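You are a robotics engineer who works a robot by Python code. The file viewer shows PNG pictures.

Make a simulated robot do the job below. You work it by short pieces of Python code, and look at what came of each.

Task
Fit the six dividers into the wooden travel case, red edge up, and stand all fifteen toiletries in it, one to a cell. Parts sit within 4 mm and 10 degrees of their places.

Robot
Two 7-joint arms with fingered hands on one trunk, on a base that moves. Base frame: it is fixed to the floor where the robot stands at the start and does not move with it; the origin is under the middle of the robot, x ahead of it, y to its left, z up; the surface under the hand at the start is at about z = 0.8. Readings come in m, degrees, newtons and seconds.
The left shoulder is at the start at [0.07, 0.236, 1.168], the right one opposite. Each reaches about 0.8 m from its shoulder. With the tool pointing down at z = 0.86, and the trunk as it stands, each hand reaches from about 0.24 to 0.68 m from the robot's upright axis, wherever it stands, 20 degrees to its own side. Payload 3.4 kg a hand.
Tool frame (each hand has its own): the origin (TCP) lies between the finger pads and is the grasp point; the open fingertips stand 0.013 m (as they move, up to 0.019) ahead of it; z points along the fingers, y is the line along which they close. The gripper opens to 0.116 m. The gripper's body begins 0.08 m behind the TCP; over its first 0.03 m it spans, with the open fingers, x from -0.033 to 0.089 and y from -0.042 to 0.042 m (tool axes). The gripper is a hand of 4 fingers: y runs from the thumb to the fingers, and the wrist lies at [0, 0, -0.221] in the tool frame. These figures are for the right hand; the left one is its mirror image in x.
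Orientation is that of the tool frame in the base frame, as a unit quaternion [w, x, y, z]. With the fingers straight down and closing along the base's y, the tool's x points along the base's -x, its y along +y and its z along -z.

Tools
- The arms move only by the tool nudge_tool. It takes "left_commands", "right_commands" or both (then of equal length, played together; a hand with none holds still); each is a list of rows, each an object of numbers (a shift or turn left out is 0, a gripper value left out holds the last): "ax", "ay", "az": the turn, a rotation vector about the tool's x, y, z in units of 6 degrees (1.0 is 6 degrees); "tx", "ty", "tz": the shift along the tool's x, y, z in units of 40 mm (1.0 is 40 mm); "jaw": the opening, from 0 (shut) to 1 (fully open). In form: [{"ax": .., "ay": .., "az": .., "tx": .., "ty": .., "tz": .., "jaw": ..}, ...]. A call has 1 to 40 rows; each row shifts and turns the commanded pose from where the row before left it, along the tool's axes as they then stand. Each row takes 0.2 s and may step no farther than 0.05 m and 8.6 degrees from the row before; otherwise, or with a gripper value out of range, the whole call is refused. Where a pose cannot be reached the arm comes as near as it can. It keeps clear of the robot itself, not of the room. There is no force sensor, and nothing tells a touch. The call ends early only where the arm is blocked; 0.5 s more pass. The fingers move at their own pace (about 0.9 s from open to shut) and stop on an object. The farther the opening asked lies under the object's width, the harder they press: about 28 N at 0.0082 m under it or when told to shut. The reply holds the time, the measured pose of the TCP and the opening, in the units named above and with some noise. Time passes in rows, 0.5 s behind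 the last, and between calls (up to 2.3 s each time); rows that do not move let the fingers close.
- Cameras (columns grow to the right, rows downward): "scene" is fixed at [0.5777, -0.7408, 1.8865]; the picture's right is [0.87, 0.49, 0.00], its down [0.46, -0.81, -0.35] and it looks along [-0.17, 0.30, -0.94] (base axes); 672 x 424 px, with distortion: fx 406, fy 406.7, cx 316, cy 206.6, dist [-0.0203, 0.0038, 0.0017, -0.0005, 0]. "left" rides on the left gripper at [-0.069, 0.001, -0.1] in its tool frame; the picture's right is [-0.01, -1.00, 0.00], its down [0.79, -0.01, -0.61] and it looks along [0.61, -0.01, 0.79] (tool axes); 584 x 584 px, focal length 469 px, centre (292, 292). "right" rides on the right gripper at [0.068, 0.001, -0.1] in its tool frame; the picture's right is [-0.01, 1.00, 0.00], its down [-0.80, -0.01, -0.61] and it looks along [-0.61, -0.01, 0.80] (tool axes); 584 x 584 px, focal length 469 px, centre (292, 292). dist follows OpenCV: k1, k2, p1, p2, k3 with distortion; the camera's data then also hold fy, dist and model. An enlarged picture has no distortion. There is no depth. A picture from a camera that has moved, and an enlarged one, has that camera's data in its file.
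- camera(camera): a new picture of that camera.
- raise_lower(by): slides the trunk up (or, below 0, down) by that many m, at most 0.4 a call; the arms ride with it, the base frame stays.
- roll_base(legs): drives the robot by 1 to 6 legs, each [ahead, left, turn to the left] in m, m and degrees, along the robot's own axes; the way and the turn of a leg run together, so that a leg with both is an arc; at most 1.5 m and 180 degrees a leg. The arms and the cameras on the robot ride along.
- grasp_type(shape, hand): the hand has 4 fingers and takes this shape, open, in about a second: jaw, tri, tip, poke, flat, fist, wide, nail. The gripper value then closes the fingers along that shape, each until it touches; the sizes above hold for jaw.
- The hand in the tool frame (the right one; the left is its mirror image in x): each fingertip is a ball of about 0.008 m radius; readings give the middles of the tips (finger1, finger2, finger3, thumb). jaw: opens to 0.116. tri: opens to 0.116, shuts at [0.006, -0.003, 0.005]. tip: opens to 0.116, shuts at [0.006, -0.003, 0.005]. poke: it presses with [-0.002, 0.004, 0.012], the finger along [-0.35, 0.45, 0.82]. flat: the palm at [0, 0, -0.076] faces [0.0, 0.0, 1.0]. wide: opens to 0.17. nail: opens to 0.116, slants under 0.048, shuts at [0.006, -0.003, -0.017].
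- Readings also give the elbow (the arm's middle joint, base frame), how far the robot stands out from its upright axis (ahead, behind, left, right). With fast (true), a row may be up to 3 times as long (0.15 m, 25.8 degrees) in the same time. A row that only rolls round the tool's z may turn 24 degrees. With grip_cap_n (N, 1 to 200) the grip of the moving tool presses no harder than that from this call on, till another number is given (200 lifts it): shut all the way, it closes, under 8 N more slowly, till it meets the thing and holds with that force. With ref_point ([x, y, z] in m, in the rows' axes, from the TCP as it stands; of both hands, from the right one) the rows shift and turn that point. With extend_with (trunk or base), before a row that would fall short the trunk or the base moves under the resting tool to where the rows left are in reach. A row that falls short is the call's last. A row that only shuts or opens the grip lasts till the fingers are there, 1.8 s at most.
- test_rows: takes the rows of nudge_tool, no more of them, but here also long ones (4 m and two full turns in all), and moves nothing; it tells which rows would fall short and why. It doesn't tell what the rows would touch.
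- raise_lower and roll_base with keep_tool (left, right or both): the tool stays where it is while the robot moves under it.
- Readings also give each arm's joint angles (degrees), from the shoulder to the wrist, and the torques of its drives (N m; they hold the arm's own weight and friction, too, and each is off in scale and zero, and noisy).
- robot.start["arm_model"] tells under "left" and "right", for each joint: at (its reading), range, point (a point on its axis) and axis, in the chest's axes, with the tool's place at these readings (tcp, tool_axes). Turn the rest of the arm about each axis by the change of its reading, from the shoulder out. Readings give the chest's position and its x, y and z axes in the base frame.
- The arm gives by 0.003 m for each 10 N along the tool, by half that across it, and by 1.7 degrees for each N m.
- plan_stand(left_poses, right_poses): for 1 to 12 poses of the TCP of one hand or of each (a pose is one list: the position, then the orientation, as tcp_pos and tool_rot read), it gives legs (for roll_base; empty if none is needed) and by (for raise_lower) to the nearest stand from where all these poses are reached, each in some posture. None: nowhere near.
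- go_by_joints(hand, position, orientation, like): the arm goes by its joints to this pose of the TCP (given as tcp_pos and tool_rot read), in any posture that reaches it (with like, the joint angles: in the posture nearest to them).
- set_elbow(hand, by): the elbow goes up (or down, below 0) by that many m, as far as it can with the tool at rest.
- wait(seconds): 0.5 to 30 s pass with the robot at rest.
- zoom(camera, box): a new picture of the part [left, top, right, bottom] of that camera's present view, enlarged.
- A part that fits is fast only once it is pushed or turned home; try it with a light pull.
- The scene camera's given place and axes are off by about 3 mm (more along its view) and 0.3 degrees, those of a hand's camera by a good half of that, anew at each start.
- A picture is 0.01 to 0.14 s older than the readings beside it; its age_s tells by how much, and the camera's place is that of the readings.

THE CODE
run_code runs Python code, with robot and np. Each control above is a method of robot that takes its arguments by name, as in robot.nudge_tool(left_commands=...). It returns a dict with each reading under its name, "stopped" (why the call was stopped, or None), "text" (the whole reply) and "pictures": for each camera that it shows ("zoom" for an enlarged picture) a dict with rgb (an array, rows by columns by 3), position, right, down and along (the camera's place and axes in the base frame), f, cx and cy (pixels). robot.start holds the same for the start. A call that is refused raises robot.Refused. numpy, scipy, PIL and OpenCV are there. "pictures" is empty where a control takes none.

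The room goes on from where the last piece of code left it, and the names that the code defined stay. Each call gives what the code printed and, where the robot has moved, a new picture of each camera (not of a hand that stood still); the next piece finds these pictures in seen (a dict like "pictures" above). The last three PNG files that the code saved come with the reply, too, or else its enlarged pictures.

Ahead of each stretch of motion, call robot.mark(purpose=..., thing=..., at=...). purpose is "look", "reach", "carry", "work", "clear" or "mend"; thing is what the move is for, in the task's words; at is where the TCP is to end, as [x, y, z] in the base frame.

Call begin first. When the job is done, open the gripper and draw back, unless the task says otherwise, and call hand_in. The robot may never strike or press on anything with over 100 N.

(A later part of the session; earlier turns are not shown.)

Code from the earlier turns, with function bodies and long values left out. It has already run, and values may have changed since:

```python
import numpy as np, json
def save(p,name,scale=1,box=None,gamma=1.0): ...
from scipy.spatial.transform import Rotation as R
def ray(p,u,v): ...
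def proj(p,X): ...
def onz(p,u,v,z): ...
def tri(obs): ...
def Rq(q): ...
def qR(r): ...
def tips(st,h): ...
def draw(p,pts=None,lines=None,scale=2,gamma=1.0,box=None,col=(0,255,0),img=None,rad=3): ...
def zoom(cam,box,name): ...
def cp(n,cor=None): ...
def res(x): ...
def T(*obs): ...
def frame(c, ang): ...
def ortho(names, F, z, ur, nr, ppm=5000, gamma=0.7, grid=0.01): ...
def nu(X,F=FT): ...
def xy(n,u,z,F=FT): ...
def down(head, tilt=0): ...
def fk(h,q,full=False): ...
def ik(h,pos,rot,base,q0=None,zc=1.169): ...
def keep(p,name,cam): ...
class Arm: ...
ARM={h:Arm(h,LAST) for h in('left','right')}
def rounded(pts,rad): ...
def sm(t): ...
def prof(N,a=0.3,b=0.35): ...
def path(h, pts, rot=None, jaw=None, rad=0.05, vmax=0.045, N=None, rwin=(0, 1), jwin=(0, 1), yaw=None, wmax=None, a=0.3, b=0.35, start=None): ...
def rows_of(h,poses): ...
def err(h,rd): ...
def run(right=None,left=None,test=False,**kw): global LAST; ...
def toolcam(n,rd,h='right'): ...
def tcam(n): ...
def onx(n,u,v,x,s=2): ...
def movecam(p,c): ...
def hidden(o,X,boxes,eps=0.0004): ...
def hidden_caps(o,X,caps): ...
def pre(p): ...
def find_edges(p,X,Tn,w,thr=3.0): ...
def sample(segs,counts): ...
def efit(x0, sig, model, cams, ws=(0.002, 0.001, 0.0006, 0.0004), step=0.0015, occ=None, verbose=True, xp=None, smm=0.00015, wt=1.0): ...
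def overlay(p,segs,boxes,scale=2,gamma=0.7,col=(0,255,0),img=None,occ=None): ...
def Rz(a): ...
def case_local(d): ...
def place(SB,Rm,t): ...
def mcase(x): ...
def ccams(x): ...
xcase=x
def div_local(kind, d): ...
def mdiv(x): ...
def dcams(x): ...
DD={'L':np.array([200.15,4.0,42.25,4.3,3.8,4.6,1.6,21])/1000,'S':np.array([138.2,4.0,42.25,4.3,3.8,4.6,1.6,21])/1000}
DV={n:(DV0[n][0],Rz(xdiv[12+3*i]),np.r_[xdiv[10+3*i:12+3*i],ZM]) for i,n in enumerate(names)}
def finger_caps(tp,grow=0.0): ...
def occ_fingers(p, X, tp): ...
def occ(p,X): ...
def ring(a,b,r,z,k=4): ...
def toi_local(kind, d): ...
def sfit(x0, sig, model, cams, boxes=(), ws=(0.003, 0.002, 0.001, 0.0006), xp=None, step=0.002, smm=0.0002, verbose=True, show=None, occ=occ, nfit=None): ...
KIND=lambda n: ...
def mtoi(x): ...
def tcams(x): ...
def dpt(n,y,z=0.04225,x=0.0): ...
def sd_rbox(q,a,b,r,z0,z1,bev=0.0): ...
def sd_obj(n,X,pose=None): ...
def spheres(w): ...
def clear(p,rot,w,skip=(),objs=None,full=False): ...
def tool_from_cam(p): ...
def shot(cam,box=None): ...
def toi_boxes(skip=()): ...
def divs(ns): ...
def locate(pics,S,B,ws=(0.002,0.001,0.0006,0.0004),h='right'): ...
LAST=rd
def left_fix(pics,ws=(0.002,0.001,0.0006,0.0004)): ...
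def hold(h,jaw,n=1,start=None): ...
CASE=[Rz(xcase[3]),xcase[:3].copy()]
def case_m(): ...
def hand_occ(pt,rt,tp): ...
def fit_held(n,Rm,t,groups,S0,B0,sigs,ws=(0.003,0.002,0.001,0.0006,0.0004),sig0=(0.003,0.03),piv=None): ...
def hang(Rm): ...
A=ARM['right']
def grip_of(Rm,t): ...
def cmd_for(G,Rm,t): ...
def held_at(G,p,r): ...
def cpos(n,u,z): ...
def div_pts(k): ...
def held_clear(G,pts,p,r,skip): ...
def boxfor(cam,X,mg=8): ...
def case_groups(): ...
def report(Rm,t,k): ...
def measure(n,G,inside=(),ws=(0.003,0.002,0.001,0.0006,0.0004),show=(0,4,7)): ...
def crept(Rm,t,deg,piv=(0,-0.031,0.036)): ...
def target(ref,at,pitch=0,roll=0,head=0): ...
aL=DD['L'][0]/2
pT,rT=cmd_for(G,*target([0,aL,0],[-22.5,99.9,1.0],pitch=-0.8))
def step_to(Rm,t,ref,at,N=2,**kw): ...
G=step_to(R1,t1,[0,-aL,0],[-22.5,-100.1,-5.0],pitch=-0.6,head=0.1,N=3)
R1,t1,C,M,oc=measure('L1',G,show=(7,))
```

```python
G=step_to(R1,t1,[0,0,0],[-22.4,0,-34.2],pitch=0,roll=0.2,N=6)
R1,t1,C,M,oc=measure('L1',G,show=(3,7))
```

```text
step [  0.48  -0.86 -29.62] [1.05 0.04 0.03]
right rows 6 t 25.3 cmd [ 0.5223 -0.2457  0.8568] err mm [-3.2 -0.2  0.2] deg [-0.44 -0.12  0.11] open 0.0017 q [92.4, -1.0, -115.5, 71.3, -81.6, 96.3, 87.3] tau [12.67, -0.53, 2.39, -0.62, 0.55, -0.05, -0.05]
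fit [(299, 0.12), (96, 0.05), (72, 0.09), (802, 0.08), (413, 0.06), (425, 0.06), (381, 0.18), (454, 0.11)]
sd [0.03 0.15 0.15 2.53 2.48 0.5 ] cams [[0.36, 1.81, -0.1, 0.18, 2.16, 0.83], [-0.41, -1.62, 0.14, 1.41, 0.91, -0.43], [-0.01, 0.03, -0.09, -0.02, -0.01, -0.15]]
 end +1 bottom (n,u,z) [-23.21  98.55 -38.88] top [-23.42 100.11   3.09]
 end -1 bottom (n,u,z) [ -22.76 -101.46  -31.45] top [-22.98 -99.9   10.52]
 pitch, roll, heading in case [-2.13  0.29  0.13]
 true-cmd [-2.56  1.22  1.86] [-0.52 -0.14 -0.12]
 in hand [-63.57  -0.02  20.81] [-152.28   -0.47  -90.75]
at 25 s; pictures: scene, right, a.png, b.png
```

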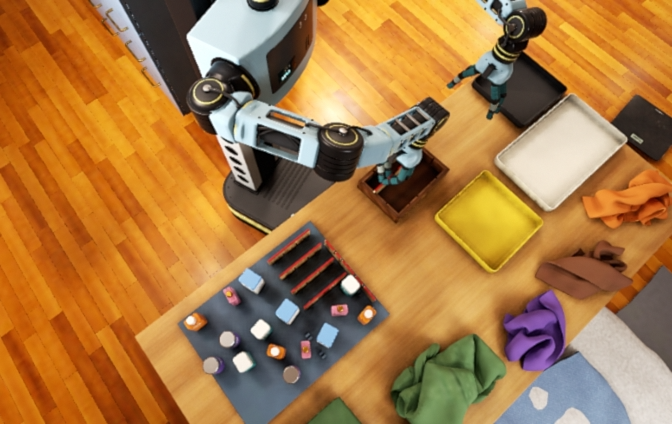

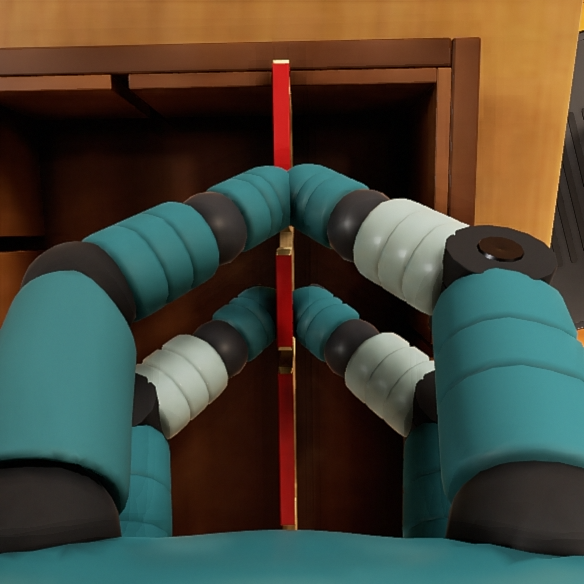

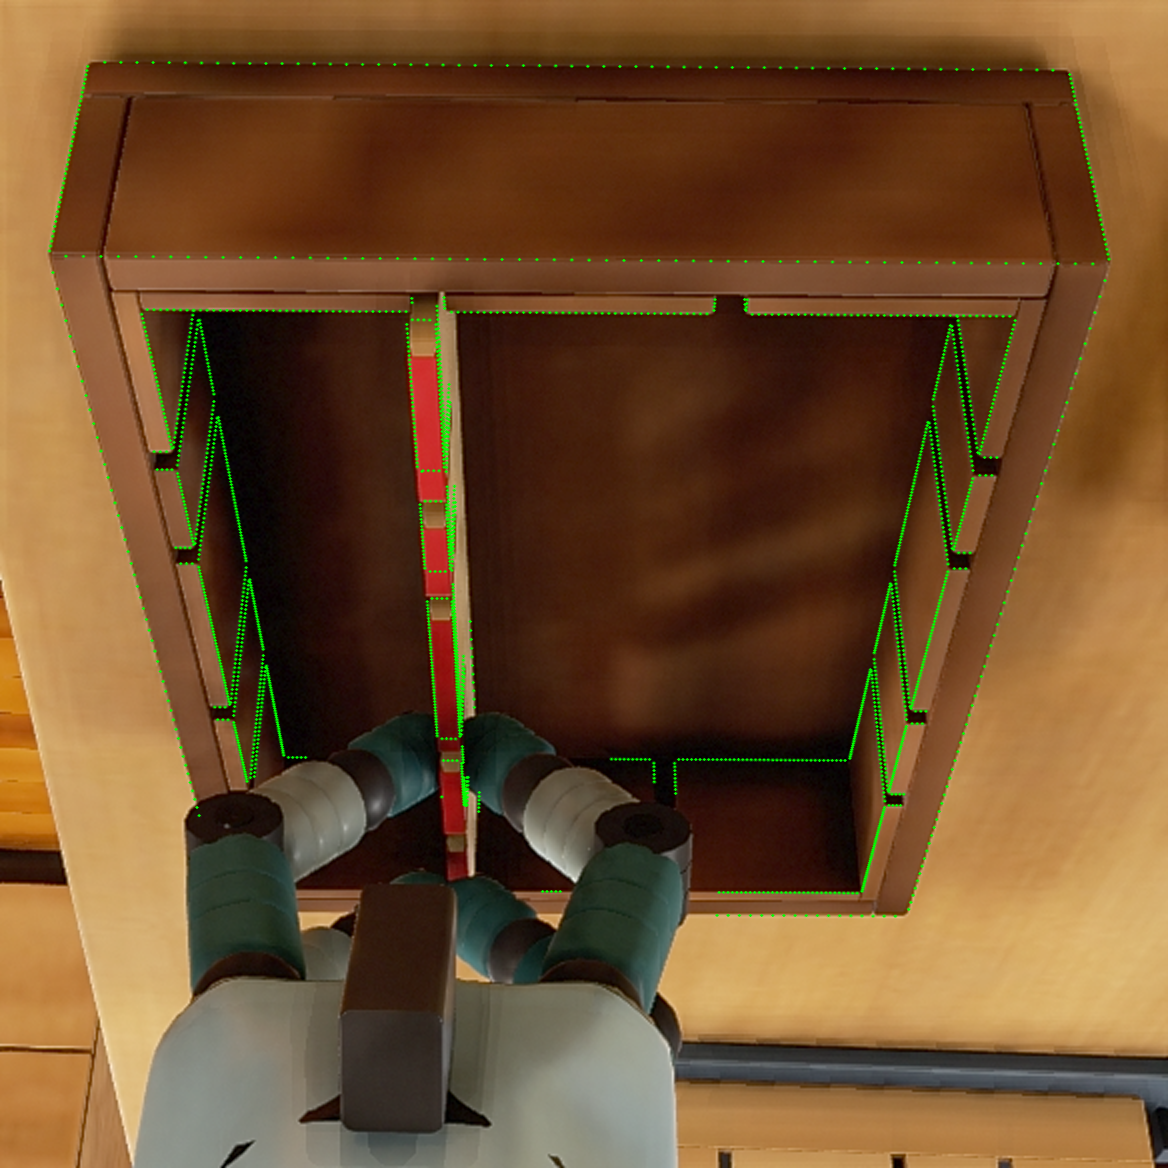

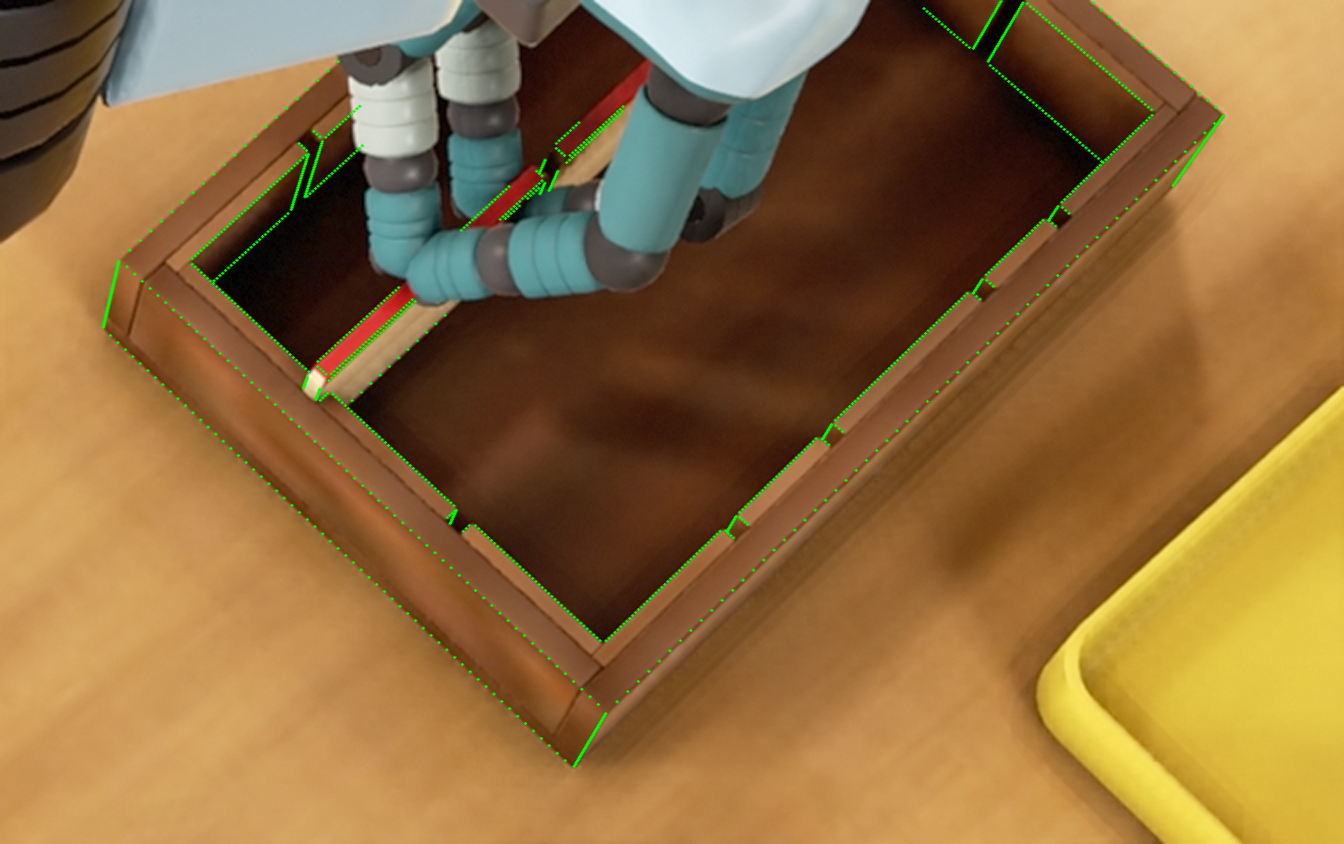

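```python
G=grip_of(*target([0,0,0],[-22.7,0,-33.3]))
R1,t1,C,M,oc=measure('L1',G,ws=(0.0012,0.0008,0.0005,0.0004),show=(3,))
```

```text
fit [(217, 0.18), (33, 0.19), (80, 0.1), (727, 0.12), (381, 0.09), (367, 0.09), (387, 0.18), (456, 0.1)]
sd [0.04 0.15 0.14 2.23 1.96 0.54] cams [[-0.01, 0.36, 0.1, -0.18, 2.75, 2.88], [-0.42, -0.93, 4.03, -3.36, 0.91, 0.09], [-0.02, 0.02, -0.12, -0.0, -0.0, -0.11]]
 end +1 bottom (n,u,z) [-22.63  99.66 -32.62] top [-22.75  99.74   9.38]
 end -1 bottom (n,u,z) [ -22.93 -100.49  -32.23] top [ -23.06 -100.41    9.77]
 pitch, roll, heading in case [-0.11  0.17 -0.09]
 true-cmd [-2.69 -0.18  1.49] [-0.48 -0.1  -0.23]
 in hand [-64.11   0.06  16.93] [-150.29   -0.59  -90.69]
at 25 s; pictures: a.png
```

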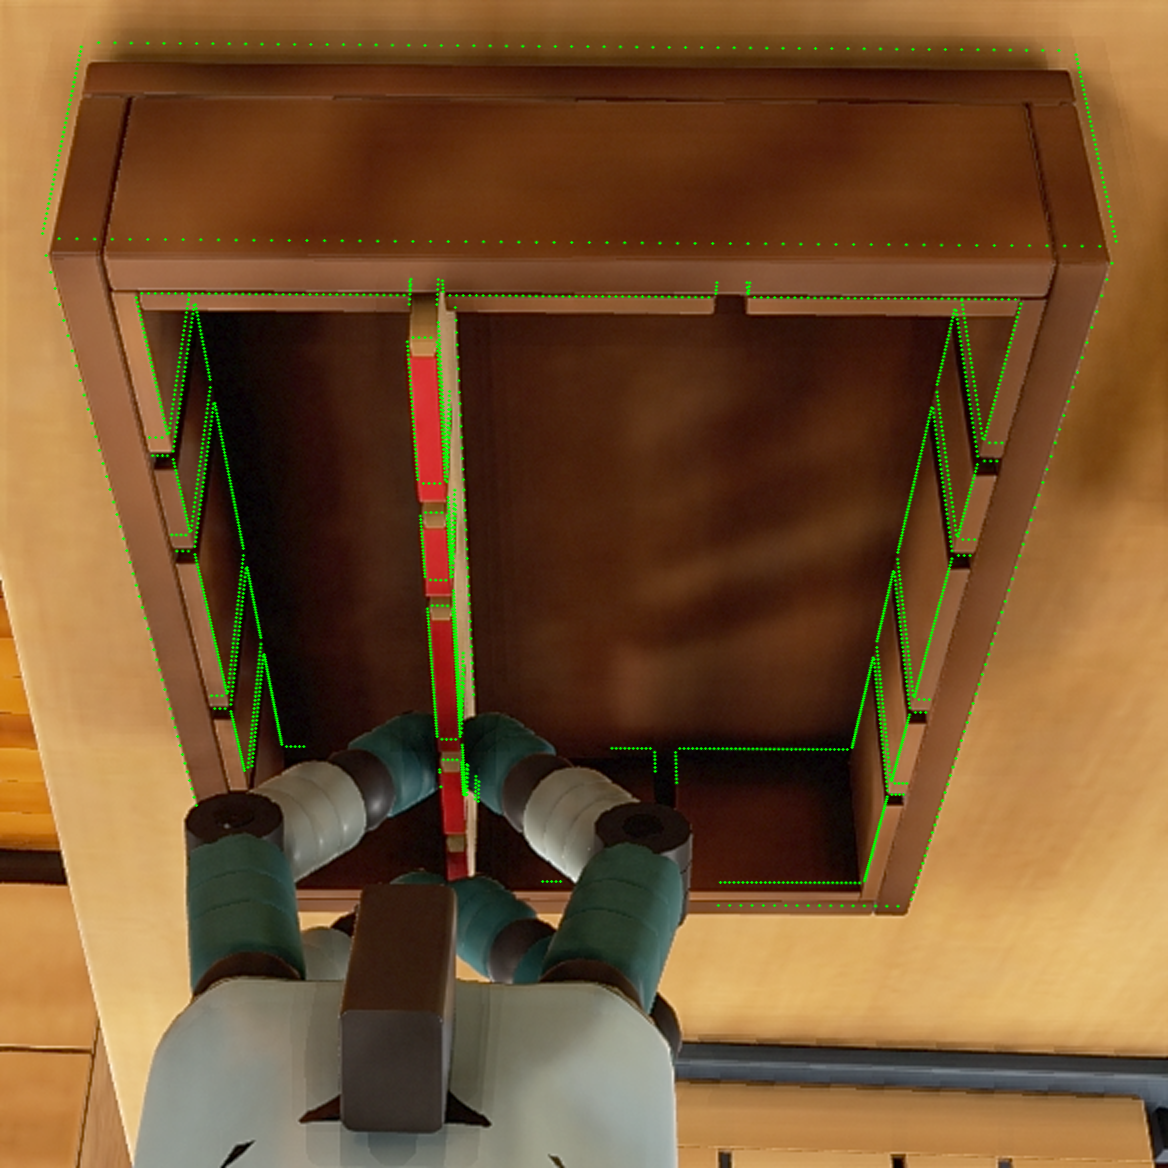

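```python
CX={'left':np.array([-0.38,-1.57,0.12,1.55,0.8,-0.45])/1000,'scene':np.zeros(6),'right':np.zeros(6)}
def fix_cams(gr,S0,B0,oc,keys=('right','left','scene')):
    out=[]
    for g,key in zip(gr,keys):
        sg={'right':(.001,.0025),'left':(.0006,.0015),'scene':(.0002,.0002)}[key]
        ws={'right':(0.003,0.002,0.001,0.0006,0.0004),'left':(0.0015,0.0008,0.0005,0.0004),'scene':(0.001,0.0006)}[key]
        x,sd=efit(CX[key],[sg[0]]*3+[sg[1]]*3,lambda x:(S0,B0),lambda x:[movecam(p,x) for p in g],ws=ws,occ=oc,step=0.002,verbose=False)
        out.append([movecam(p,x) for p in g])
        if key=='left': CX[key]=x
    return out
def measure(n,G,inside=(),ws=(0.003,0.002,0.001,0.0006,0.0004),show=(3,7),gr=None,sig0=(0.002,0.015)):
    A=ARM['right']; Sc,Bc=case_m(); S0,B0=divs(inside); S0=np.concatenate([Sc,S0]); B0=Bc+B0; gr=gr or case_groups()
    Rm,t=held_at(G,A.p,A.r); oc=hand_occ(A.p,A.r,np.array(LAST['right_fingertips']))
    gr=fix_cams(gr,S0,B0+place(div_local(DV[n][0],DD[DV[n][0]]),Rm,t)[1],oc)
    (Rm,t),C,M,oc=fit_held(n,Rm,t,gr,S0,B0,[(.0002,.0005),(.0001,.0002),(.00005,.00005)],ws=ws,sig0=sig0)
    report(Rm,t,DV[n][0]); p,r=tool_from_cam(C[0]); print(' true-cmd',np.round((p-A.p)*1000,2),np.round(np.degrees((r*A.r.inv()).as_rotvec()),2))
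    Gt=(r.inv()*R.from_matrix(Rm),r.inv().apply(t-p)); print(' in hand',np.round(Gt[1]*1000,2),np.round(Gt[0].as_euler('xyz',degrees=True),2))
    for i,nm in zip(show,'abc'): save(overlay(C[i],*M,occ=oc),nm)
    return Rm,t,C,M,oc
R1,t1,C,M,oc=measure('L1',G,ws=(0.002,0.001,0.0006,0.0004),show=(3,))
```

```text
fit [(319, 0.1), (99, 0.04), (90, 0.05), (830, 0.07), (433, 0.05), (436, 0.06), (388, 0.19), (461, 0.1)]
sd [0.02 0.09 0.09 1.48 1.58 0.37] cams [[-0.01, 0.02, -0.05, 0.04, 0.06, -0.1], [0.0, -0.0, 0.0, -0.0, -0.0, 0.01], [-0.0, 0.0, -0.0, -0.0, 0.0, -0.0]]
 end +1 bottom (n,u,z) [-22.77  99.57 -32.24] top [-22.86  99.58   9.76]
 end -1 bottom (n,u,z) [ -22.84 -100.58  -32.2 ] top [ -22.93 -100.57    9.8 ]
 pitch, roll, heading in case [-0.01  0.12 -0.02]
 true-cmd [-2.66  1.23  1.86] [-0.54 -0.19 -0.05]
 in hand [-62.94  -0.36  17.77] [-150.17   -0.77  -90.66]
at 25 s; pictures: a.png
```

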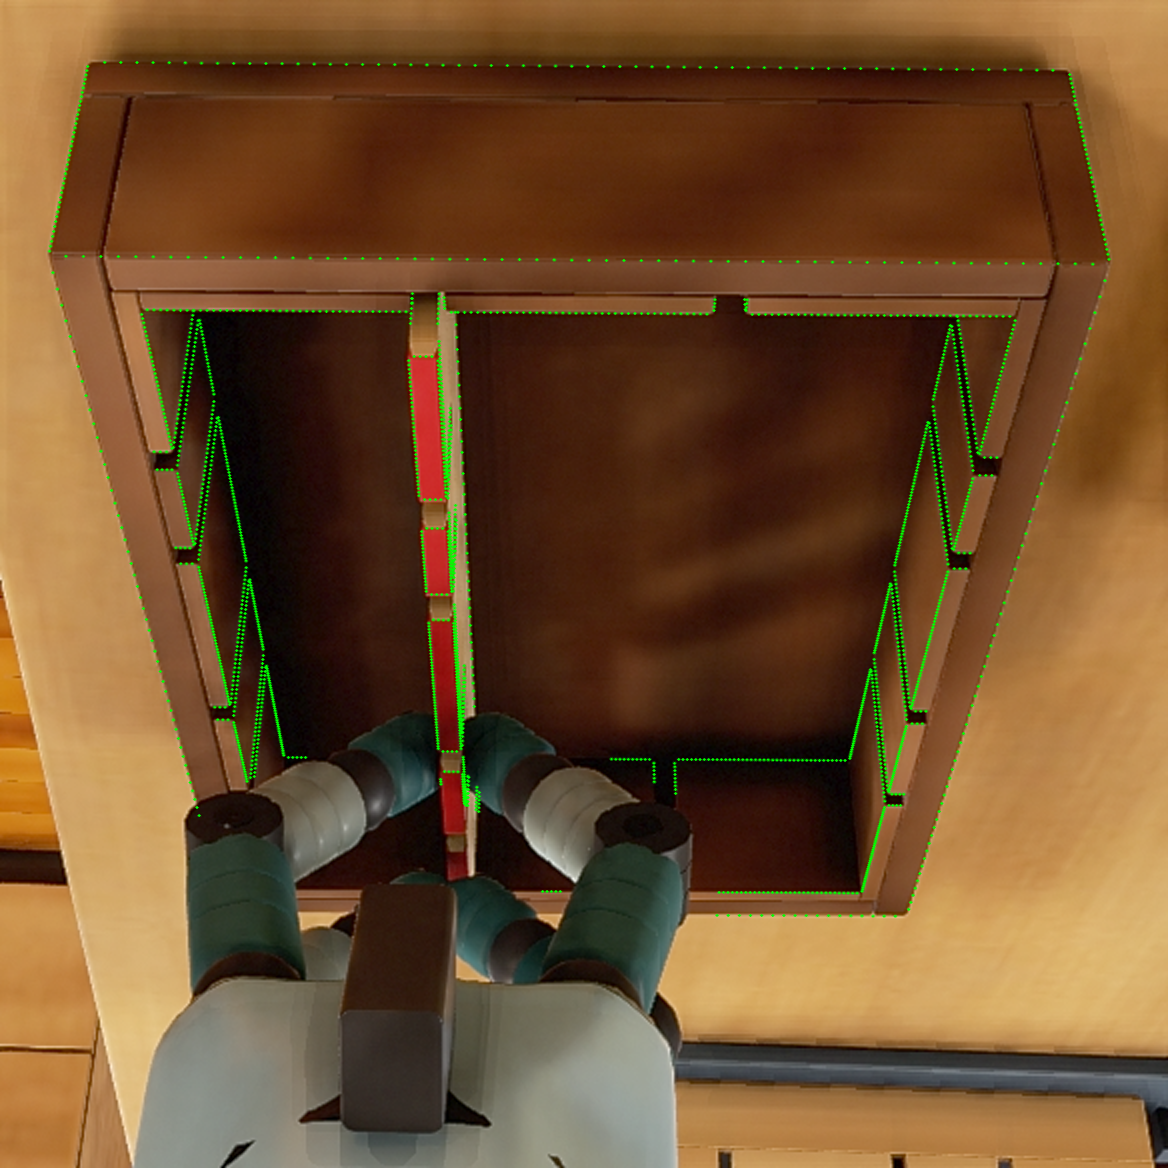

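```python
def jac_force(q,dtau):
    # least-squares force at the TCP from a change of the drive torques
    q=np.array(q,float); p0,_=fk('right',q); J=np.zeros((3,7))
    for i in range(7):
        d=q.copy(); d[i]+=0.01; J[:,i]=(fk('right',d)[0]-p0)/np.radians(0.01)
    w=np.array([1/0.4,1/0.4,1/0.25,1/0.25,1/0.1,1/0.1,1/0.05])
    return -np.linalg.lstsq((J*w).T,np.array(dtau)*w,rcond=None)[0]
tau0=np.array([16.4,-0.3,3.3,-1.2,0.1,0.38,0.01])
print('force on hand',jac_force(LAST['right_joint angles'],np.array(LAST['right_joint torques'])-tau0))
G=grip_of(R1,t1)
rd=run(path('right',[A.p+CASE[0]@[0.0005,0.0008,-0.003]],N=3))
print('force on hand',jac_force(LAST['right_joint angles'],np.array(LAST['right_joint torques'])-tau0))
G=grip_of(*target([0,0,0],[-22.7,-0.3,-32.8]))
R1,t1,C,M,oc=measure('L1',G,ws=(0.002,0.001,0.0006,0.0004),show=(3,))
```

```text
force on hand [2.1285 0.4236 6.4298]
right rows 3 t 26.0 cmd [ 0.523  -0.2451  0.8538] err mm [-2.7  0.8  1.6] deg [-0.29 -0.18 -0.05] open 0.0017 q [92.2, -1.1, -115.5, 70.7, -81.7, 96.3, 87.0] tau [10.37, -1.26, 1.75, -0.67, -0.05, -1.16, -0.01]
force on hand [-0.7503 -0.8534 13.4424]
fit [(293, 0.14), (69, 0.05), (85, 0.16), (746, 0.13), (357, 0.1), (366, 0.1), (389, 0.19), (466, 0.12)]
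sd [0.03 0.1  0.1  1.97 2.66 0.56] cams [[-0.24, -0.03, 0.09, 0.04, -0.08, 0.58], [0.78, 0.02, 0.26, 0.04, 1.28, 0.06], [0.0, 0.0, -0.0, 0.0, 0.0, -0.0]]
 end +1 bottom (n,u,z) [-21.24  99.62 -32.03] top [-20.42  99.55   9.96]
 end -1 bottom (n,u,z) [ -23.99 -100.51  -32.33] top [ -23.16 -100.58    9.66]
 pitch, roll, heading in case [ 0.09 -1.13 -0.78]
 true-cmd [-2.51  0.52  4.33] [-0.43 -0.12 -0.16]
 in hand [-62.54   0.3   17.4 ] [-150.14   -2.1   -90.67]
at 26 s; pictures: scene, a.png
```

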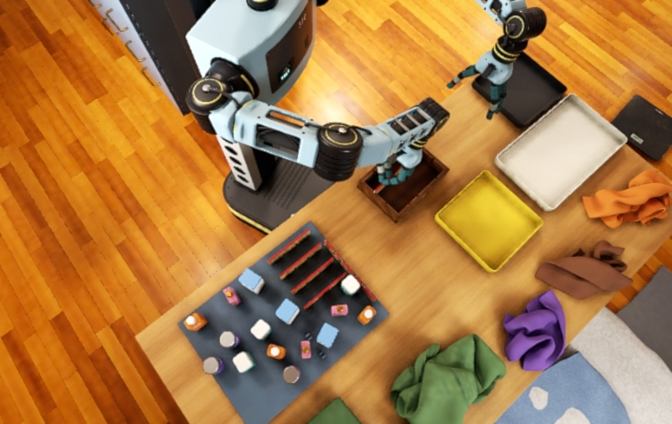

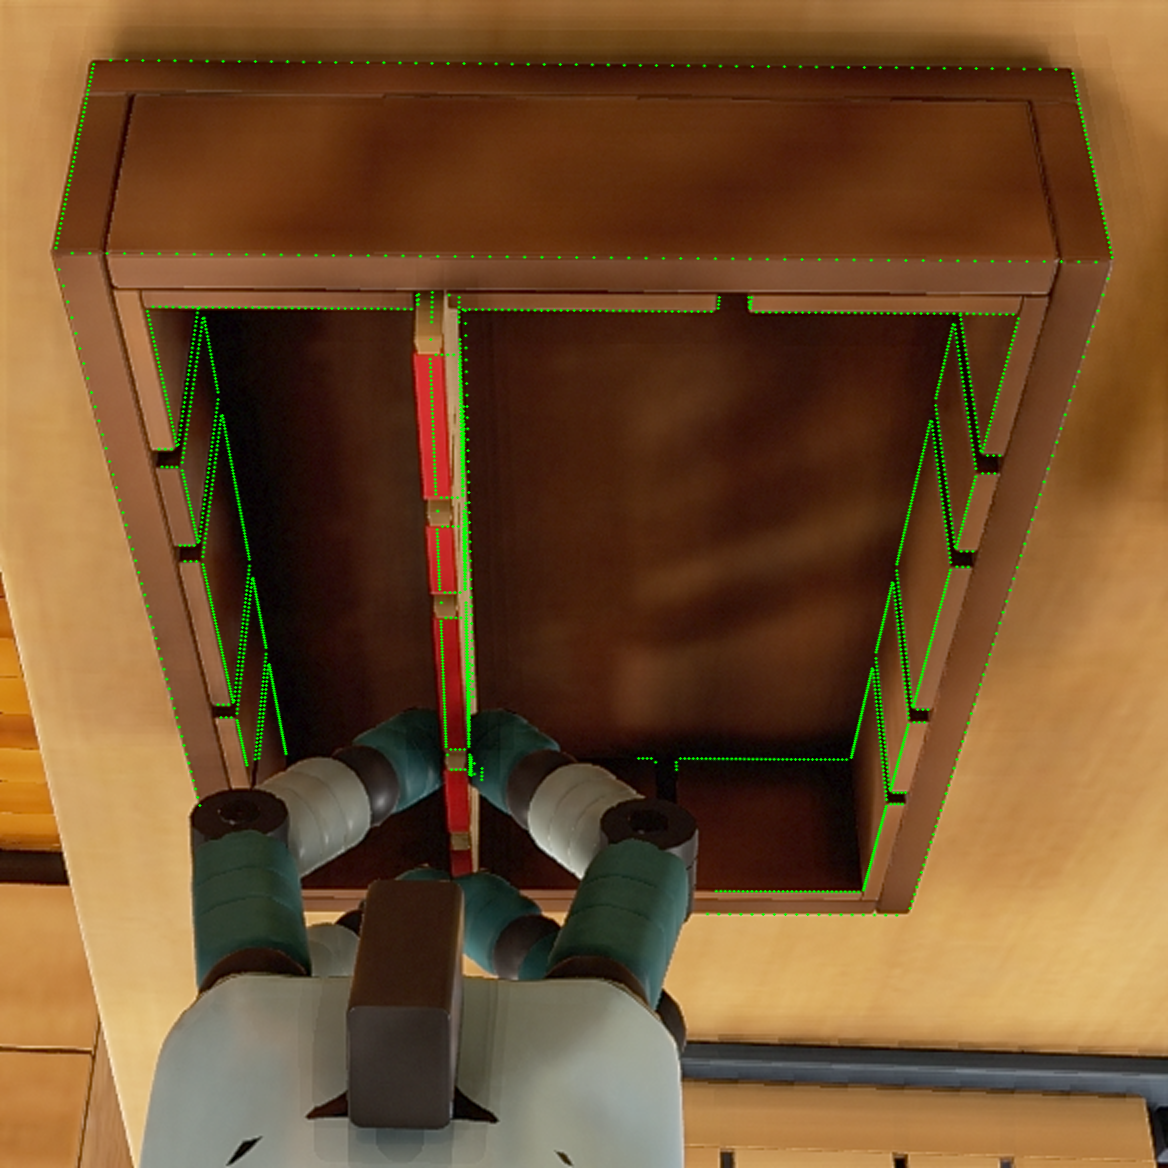

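```python
LP={k:cp('l2a')[k] for k in('position','right','down','along')}
LP={k:movecam(cp('l2a'),xcase[17:23])[k] for k in LP}
def fix_cams(gr,S0,B0,oc,keys=('right','left','scene')):
    out=[]
    for g,key in zip(gr,keys):
        if key=='left': g=[{**p,**LP} for p in g]
        sg={'right':(.001,.0025),'left':(.001,.002),'scene':(.0002,.0002)}[key]
        ws={'right':(0.003,0.002,0.001,0.0006,0.0004),'left':(0.002,0.001,0.0006,0.0004),'scene':(0.001,0.0006)}[key]
        x,sd=efit(np.zeros(6),[sg[0]]*3+[sg[1]]*3,lambda x:(S0,B0),lambda x:[movecam(p,x) for p in g],ws=ws,occ=oc,step=0.002,verbose=False)
        out.append([movecam(p,x) for p in g])
        if key!='right': print(' ',key,np.round(x*1000,2),end='')
    print(); return out
R1,t1,C,M,oc=measure('L1',G,ws=(0.001,0.0006,0.0004),show=(3,))
save(shot('scene',[362,170,400,200]),'b',2,gamma=0.5); save(shot('left',[250,330,340,420]),'c',2,gamma=0.45)
```

```text
left [-1.19 -0.94 -1.05 -1.54  0.56  1.33]  scene [-0.01  0.01 -0.05  0.   -0.   -0.06]
fit [(321, 0.08), (102, 0.03), (91, 0.04), (806, 0.07), (410, 0.05), (408, 0.06), (393, 0.19), (468, 0.1)]
sd [0.02 0.09 0.1  1.52 1.57 0.37] cams [[0.03, 0.01, -0.03, 0.03, 0.01, -0.18], [-0.0, -0.0, -0.0, -0.02, 0.01, 0.03], [0.0, 0.0, -0.0, -0.0, 0.0, -0.0]]
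 end +1 bottom (n,u,z) [-22.69  99.65 -32.21] top [-22.38  99.65   9.79]
 end -1 bottom (n,u,z) [ -22.8  -100.5   -32.21] top [ -22.49 -100.5     9.78]
 pitch, roll, heading in case [ 0.   -0.42 -0.03]
 true-cmd [-2.77  0.64  4.45] [-0.45 -0.12 -0.11]
 in hand [-62.61   0.11  17.53] [-150.21   -1.14  -90.93]
at 26 s; pictures: a.png, b.png, c.png
```

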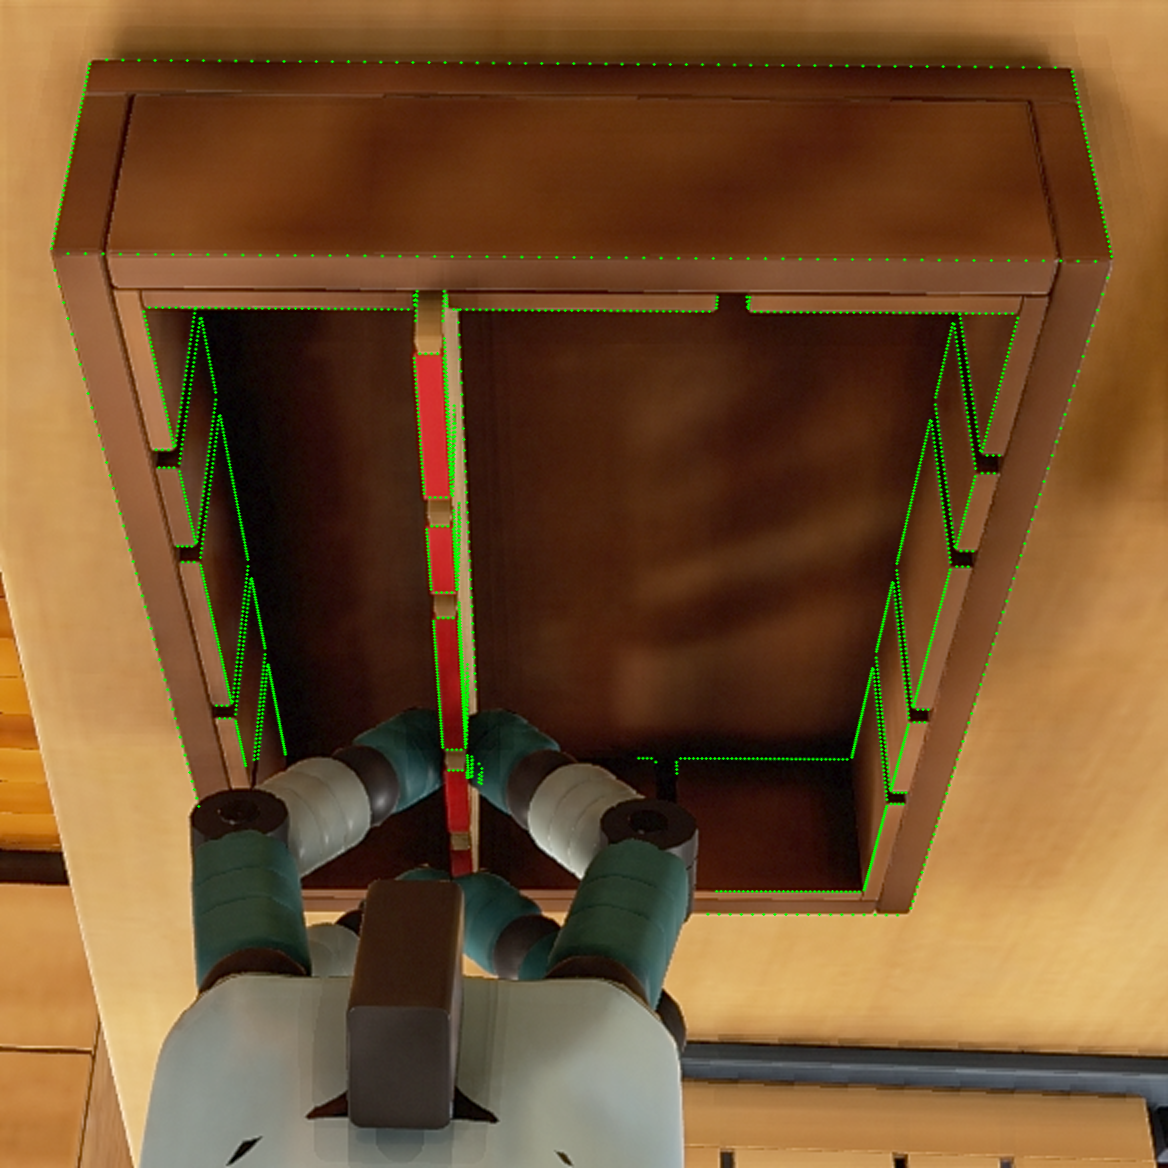

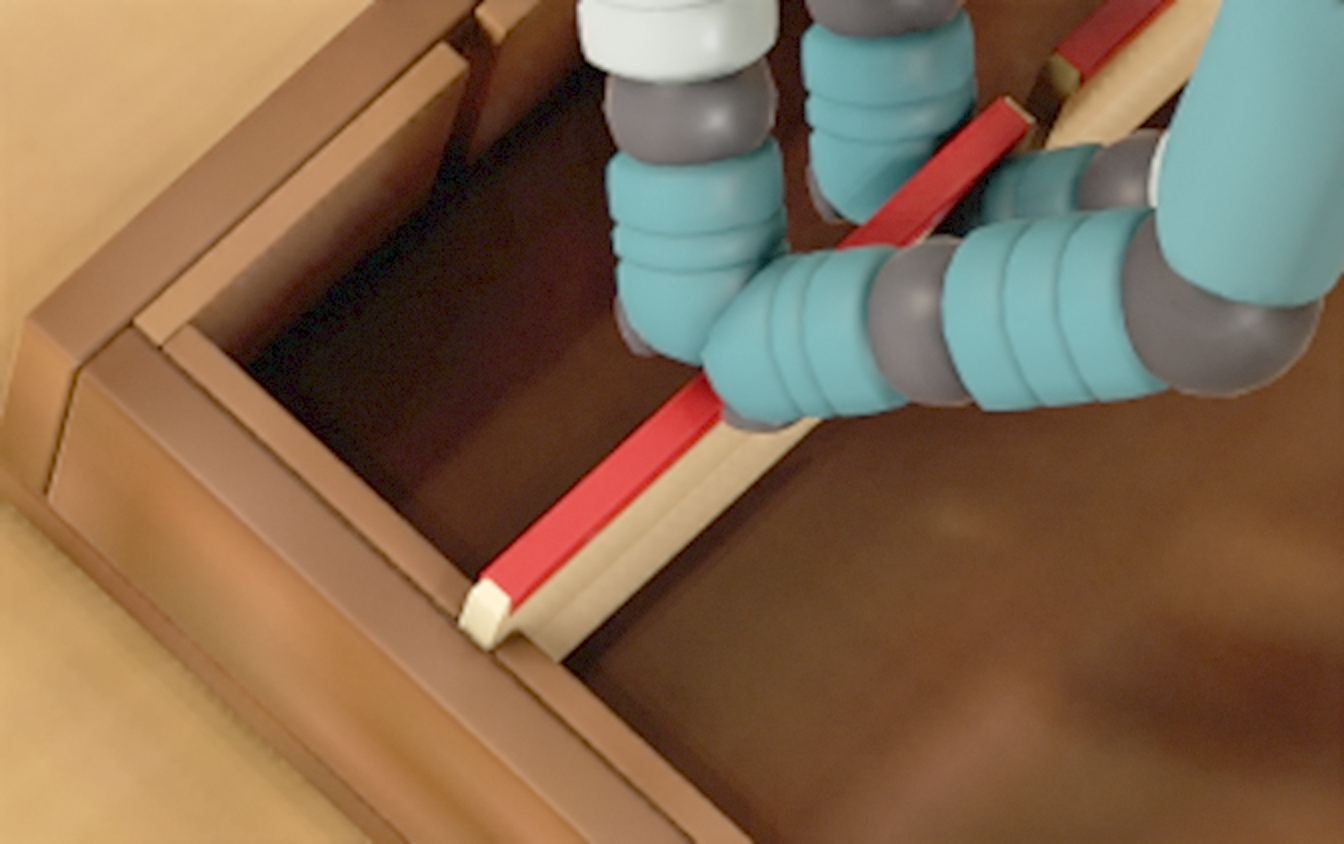

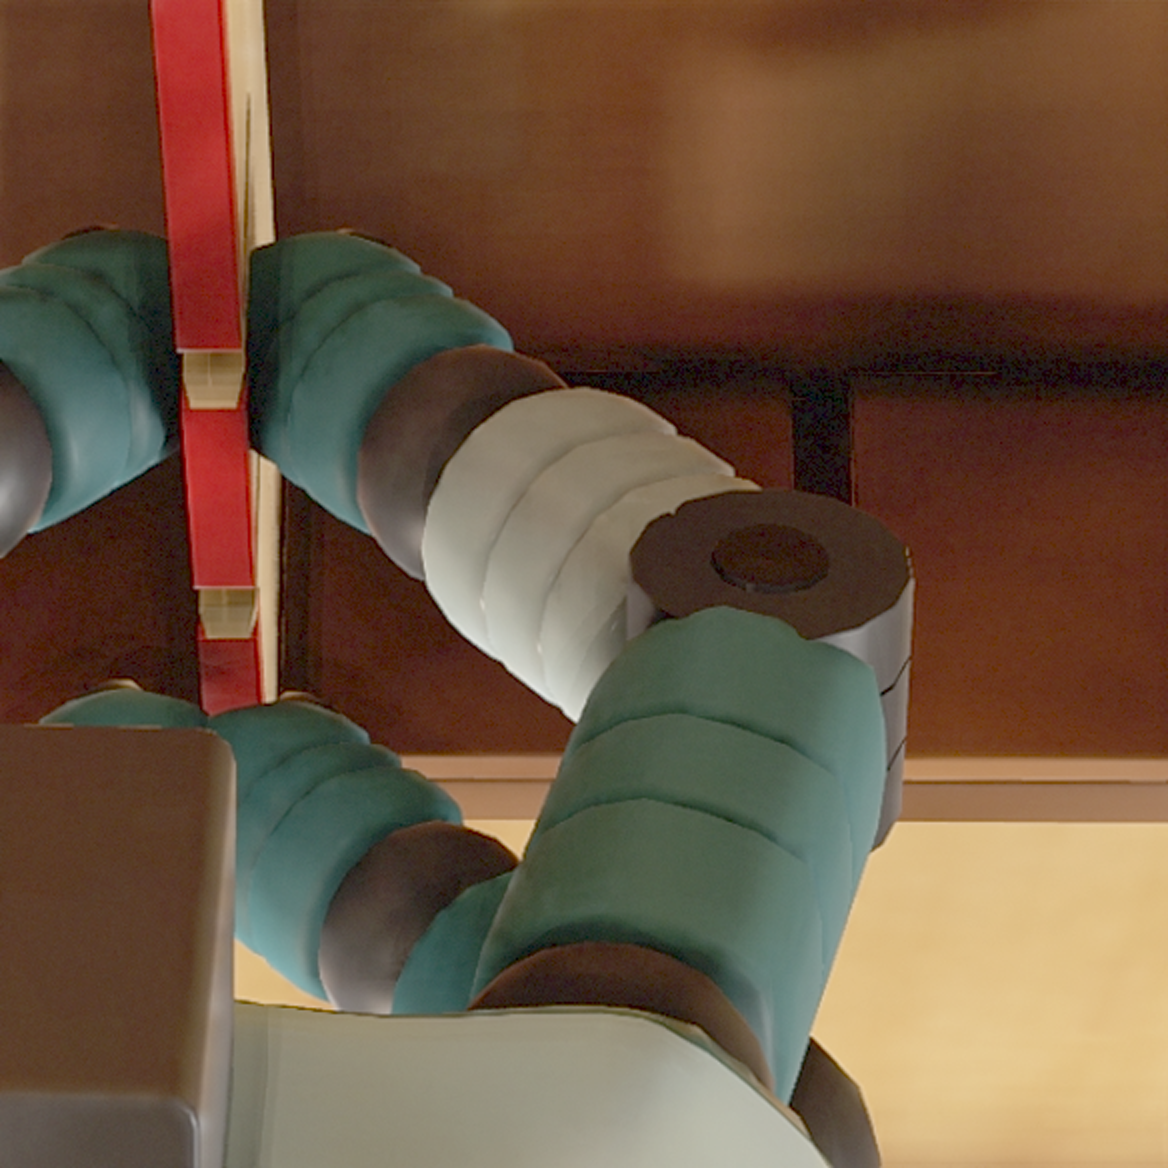

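```python
rd=run(path('right',[A.p+CASE[0]@[-0.0002,0.0,0.0075]],N=3))
print('force on hand',jac_force(LAST['right_joint angles'],np.array(LAST['right_joint torques'])-tau0))
G=grip_of(*target([0,0,0],[-22.6,-0.2,-31.3]))
R1,t1,C,M,oc=measure('L1',G,ws=(0.0015,0.001,0.0006,0.0004),show=(3,))
```

```text
right rows 3 t 26.9 cmd [ 0.5228 -0.2451  0.8613] err mm [-1.7  1.2 -3.8] deg [-0.31  0.08 -0.02] open 0.0017 q [92.4, -1.1, -115.4, 70.9, -81.5, 96.5, 87.0] tau [18.41, -0.74, 3.71, -0.95, -0.03, 0.42, 0.11]
force on hand [-0.7007 -0.9259 -2.7347]
  left [-0.1  -1.73 -0.89 -1.66  0.13  0.26]  scene [-0.01  0.01 -0.07 -0.    0.   -0.06]
fit [(324, 0.09), (108, 0.04), (90, 0.05), (862, 0.07), (423, 0.04), (464, 0.07), (371, 0.19), (447, 0.1)]
sd [0.02 0.08 0.09 1.42 1.48 0.37] cams [[-0.06, 0.01, -0.03, 0.01, 0.06, 0.03], [0.0, -0.01, -0.0, -0.02, -0.01, 0.03], [-0.0, -0.0, -0.0, 0.0, 0.0, -0.0]]
 end +1 bottom (n,u,z) [-22.08 100.35 -32.12] top [-21.97 100.31   9.88]
 end -1 bottom (n,u,z) [-22.19 -99.8  -32.3 ] top [-22.09 -99.84   9.7 ]
 pitch, roll, heading in case [ 0.05 -0.15 -0.03]
 true-cmd [-1.95  1.06 -2.35] [-0.51 -0.04 -0.06]
 in hand [-63.04  -0.1   18.01] [-150.08   -0.88  -90.72]
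at 27 s; pictures: scene, a.png
```

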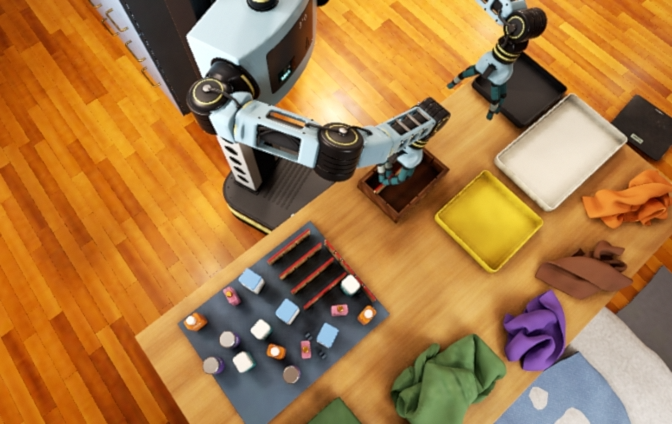

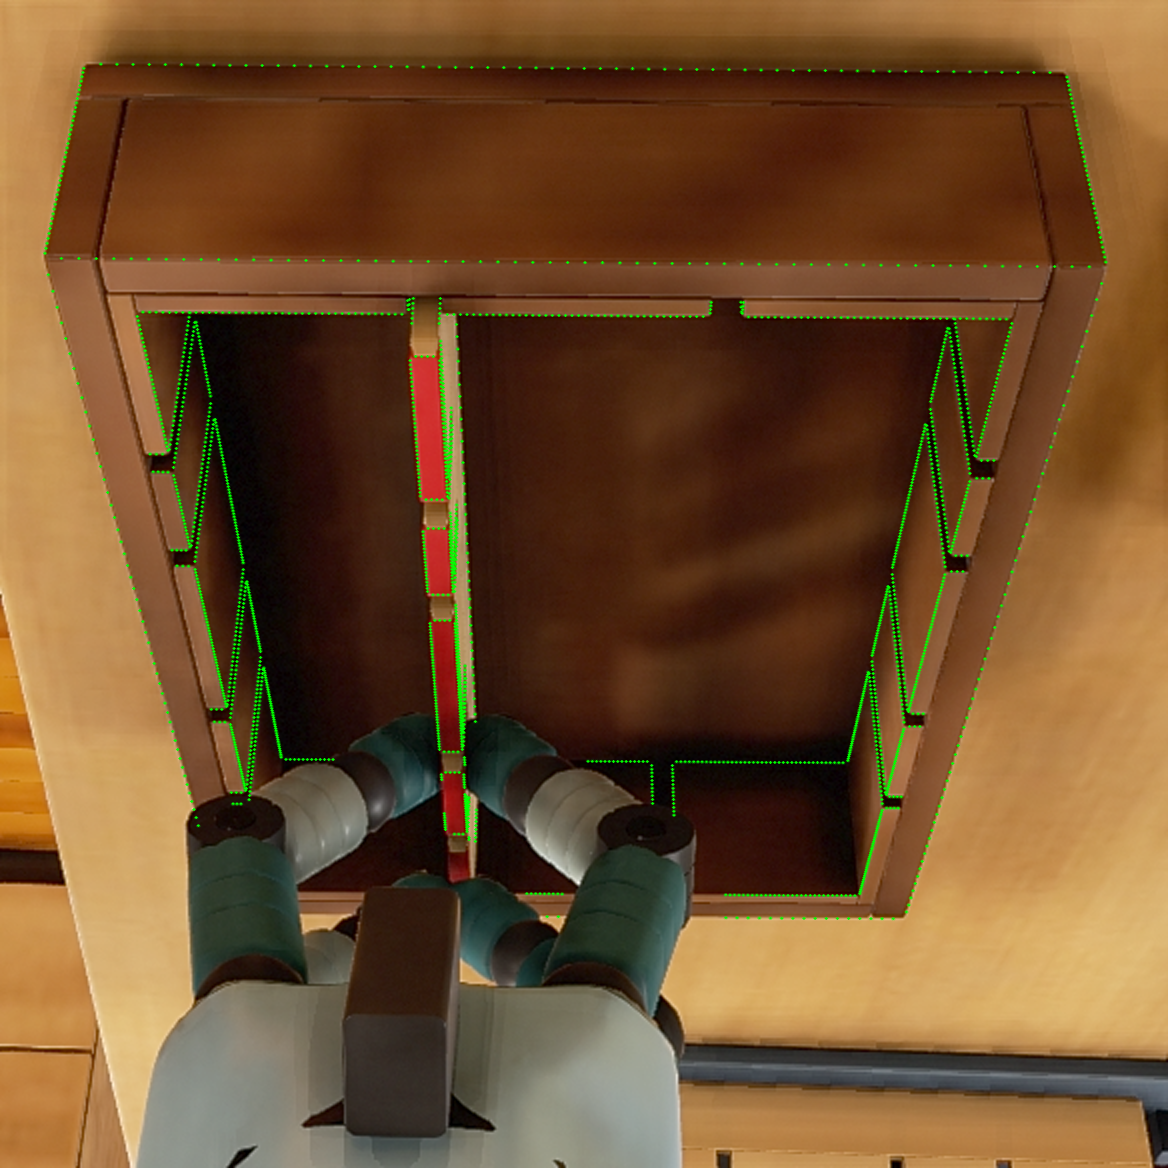

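```python
rd=run(path('right',[A.p+CASE[0]@[-0.0002,-0.0002,0.003]],N=2))
print('force on hand',jac_force(LAST['right_joint angles'],np.array(LAST['right_joint torques'])-tau0))
G=grip_of(*target([0,0,0],[-22.4,0,-31.0]))
R1,t1,C,M,oc=measure('L1',G,ws=(0.002,0.0015,0.001,0.0006,0.0004),show=(3,))
```

```text
right rows 2 t 27.6 cmd [ 0.5225 -0.2452  0.8643] err mm [-3.2  0.9 -3.4] deg [-0.51 -0.07 -0.06] open 0.0017 q [92.7, -1.0, -115.2, 71.4, -81.4, 96.7, 87.3] tau [17.74, -0.47, 3.48, -0.73, 0.35, 0.5, 0.04]
force on hand [ 0.8774 -0.49   -2.0101]
  left [-0.28 -1.53 -1.13 -1.8   0.35  0.46]  scene [-0.01  0.01 -0.06 -0.   -0.   -0.06]
fit [(316, 0.1), (97, 0.04), (88, 0.05), (868, 0.07), (416, 0.04), (485, 0.06), (373, 0.18), (449, 0.1)]
sd [0.02 0.09 0.09 1.33 1.52 0.35] cams [[-0.0, 0.01, -0.02, 0.03, 0.04, -0.17], [0.0, -0.01, 0.0, -0.02, -0.0, 0.01], [-0.0, -0.0, -0.0, 0.0, -0.0, -0.0]]
 end +1 bottom (n,u,z) [-22.75 100.28 -29.24] top [-22.86 100.23  12.76]
 end -1 bottom (n,u,z) [-22.8  -99.87 -29.44] top [-22.9  -99.92  12.56]
 pitch, roll, heading in case [ 0.06  0.14 -0.01]
 true-cmd [-2.55  1.33 -2.51] [-0.57 -0.06  0.  ]
 in hand [-63.07  -0.34  17.91] [-150.03   -0.68  -90.56]
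at 28 s; pictures: scene, a.png
```

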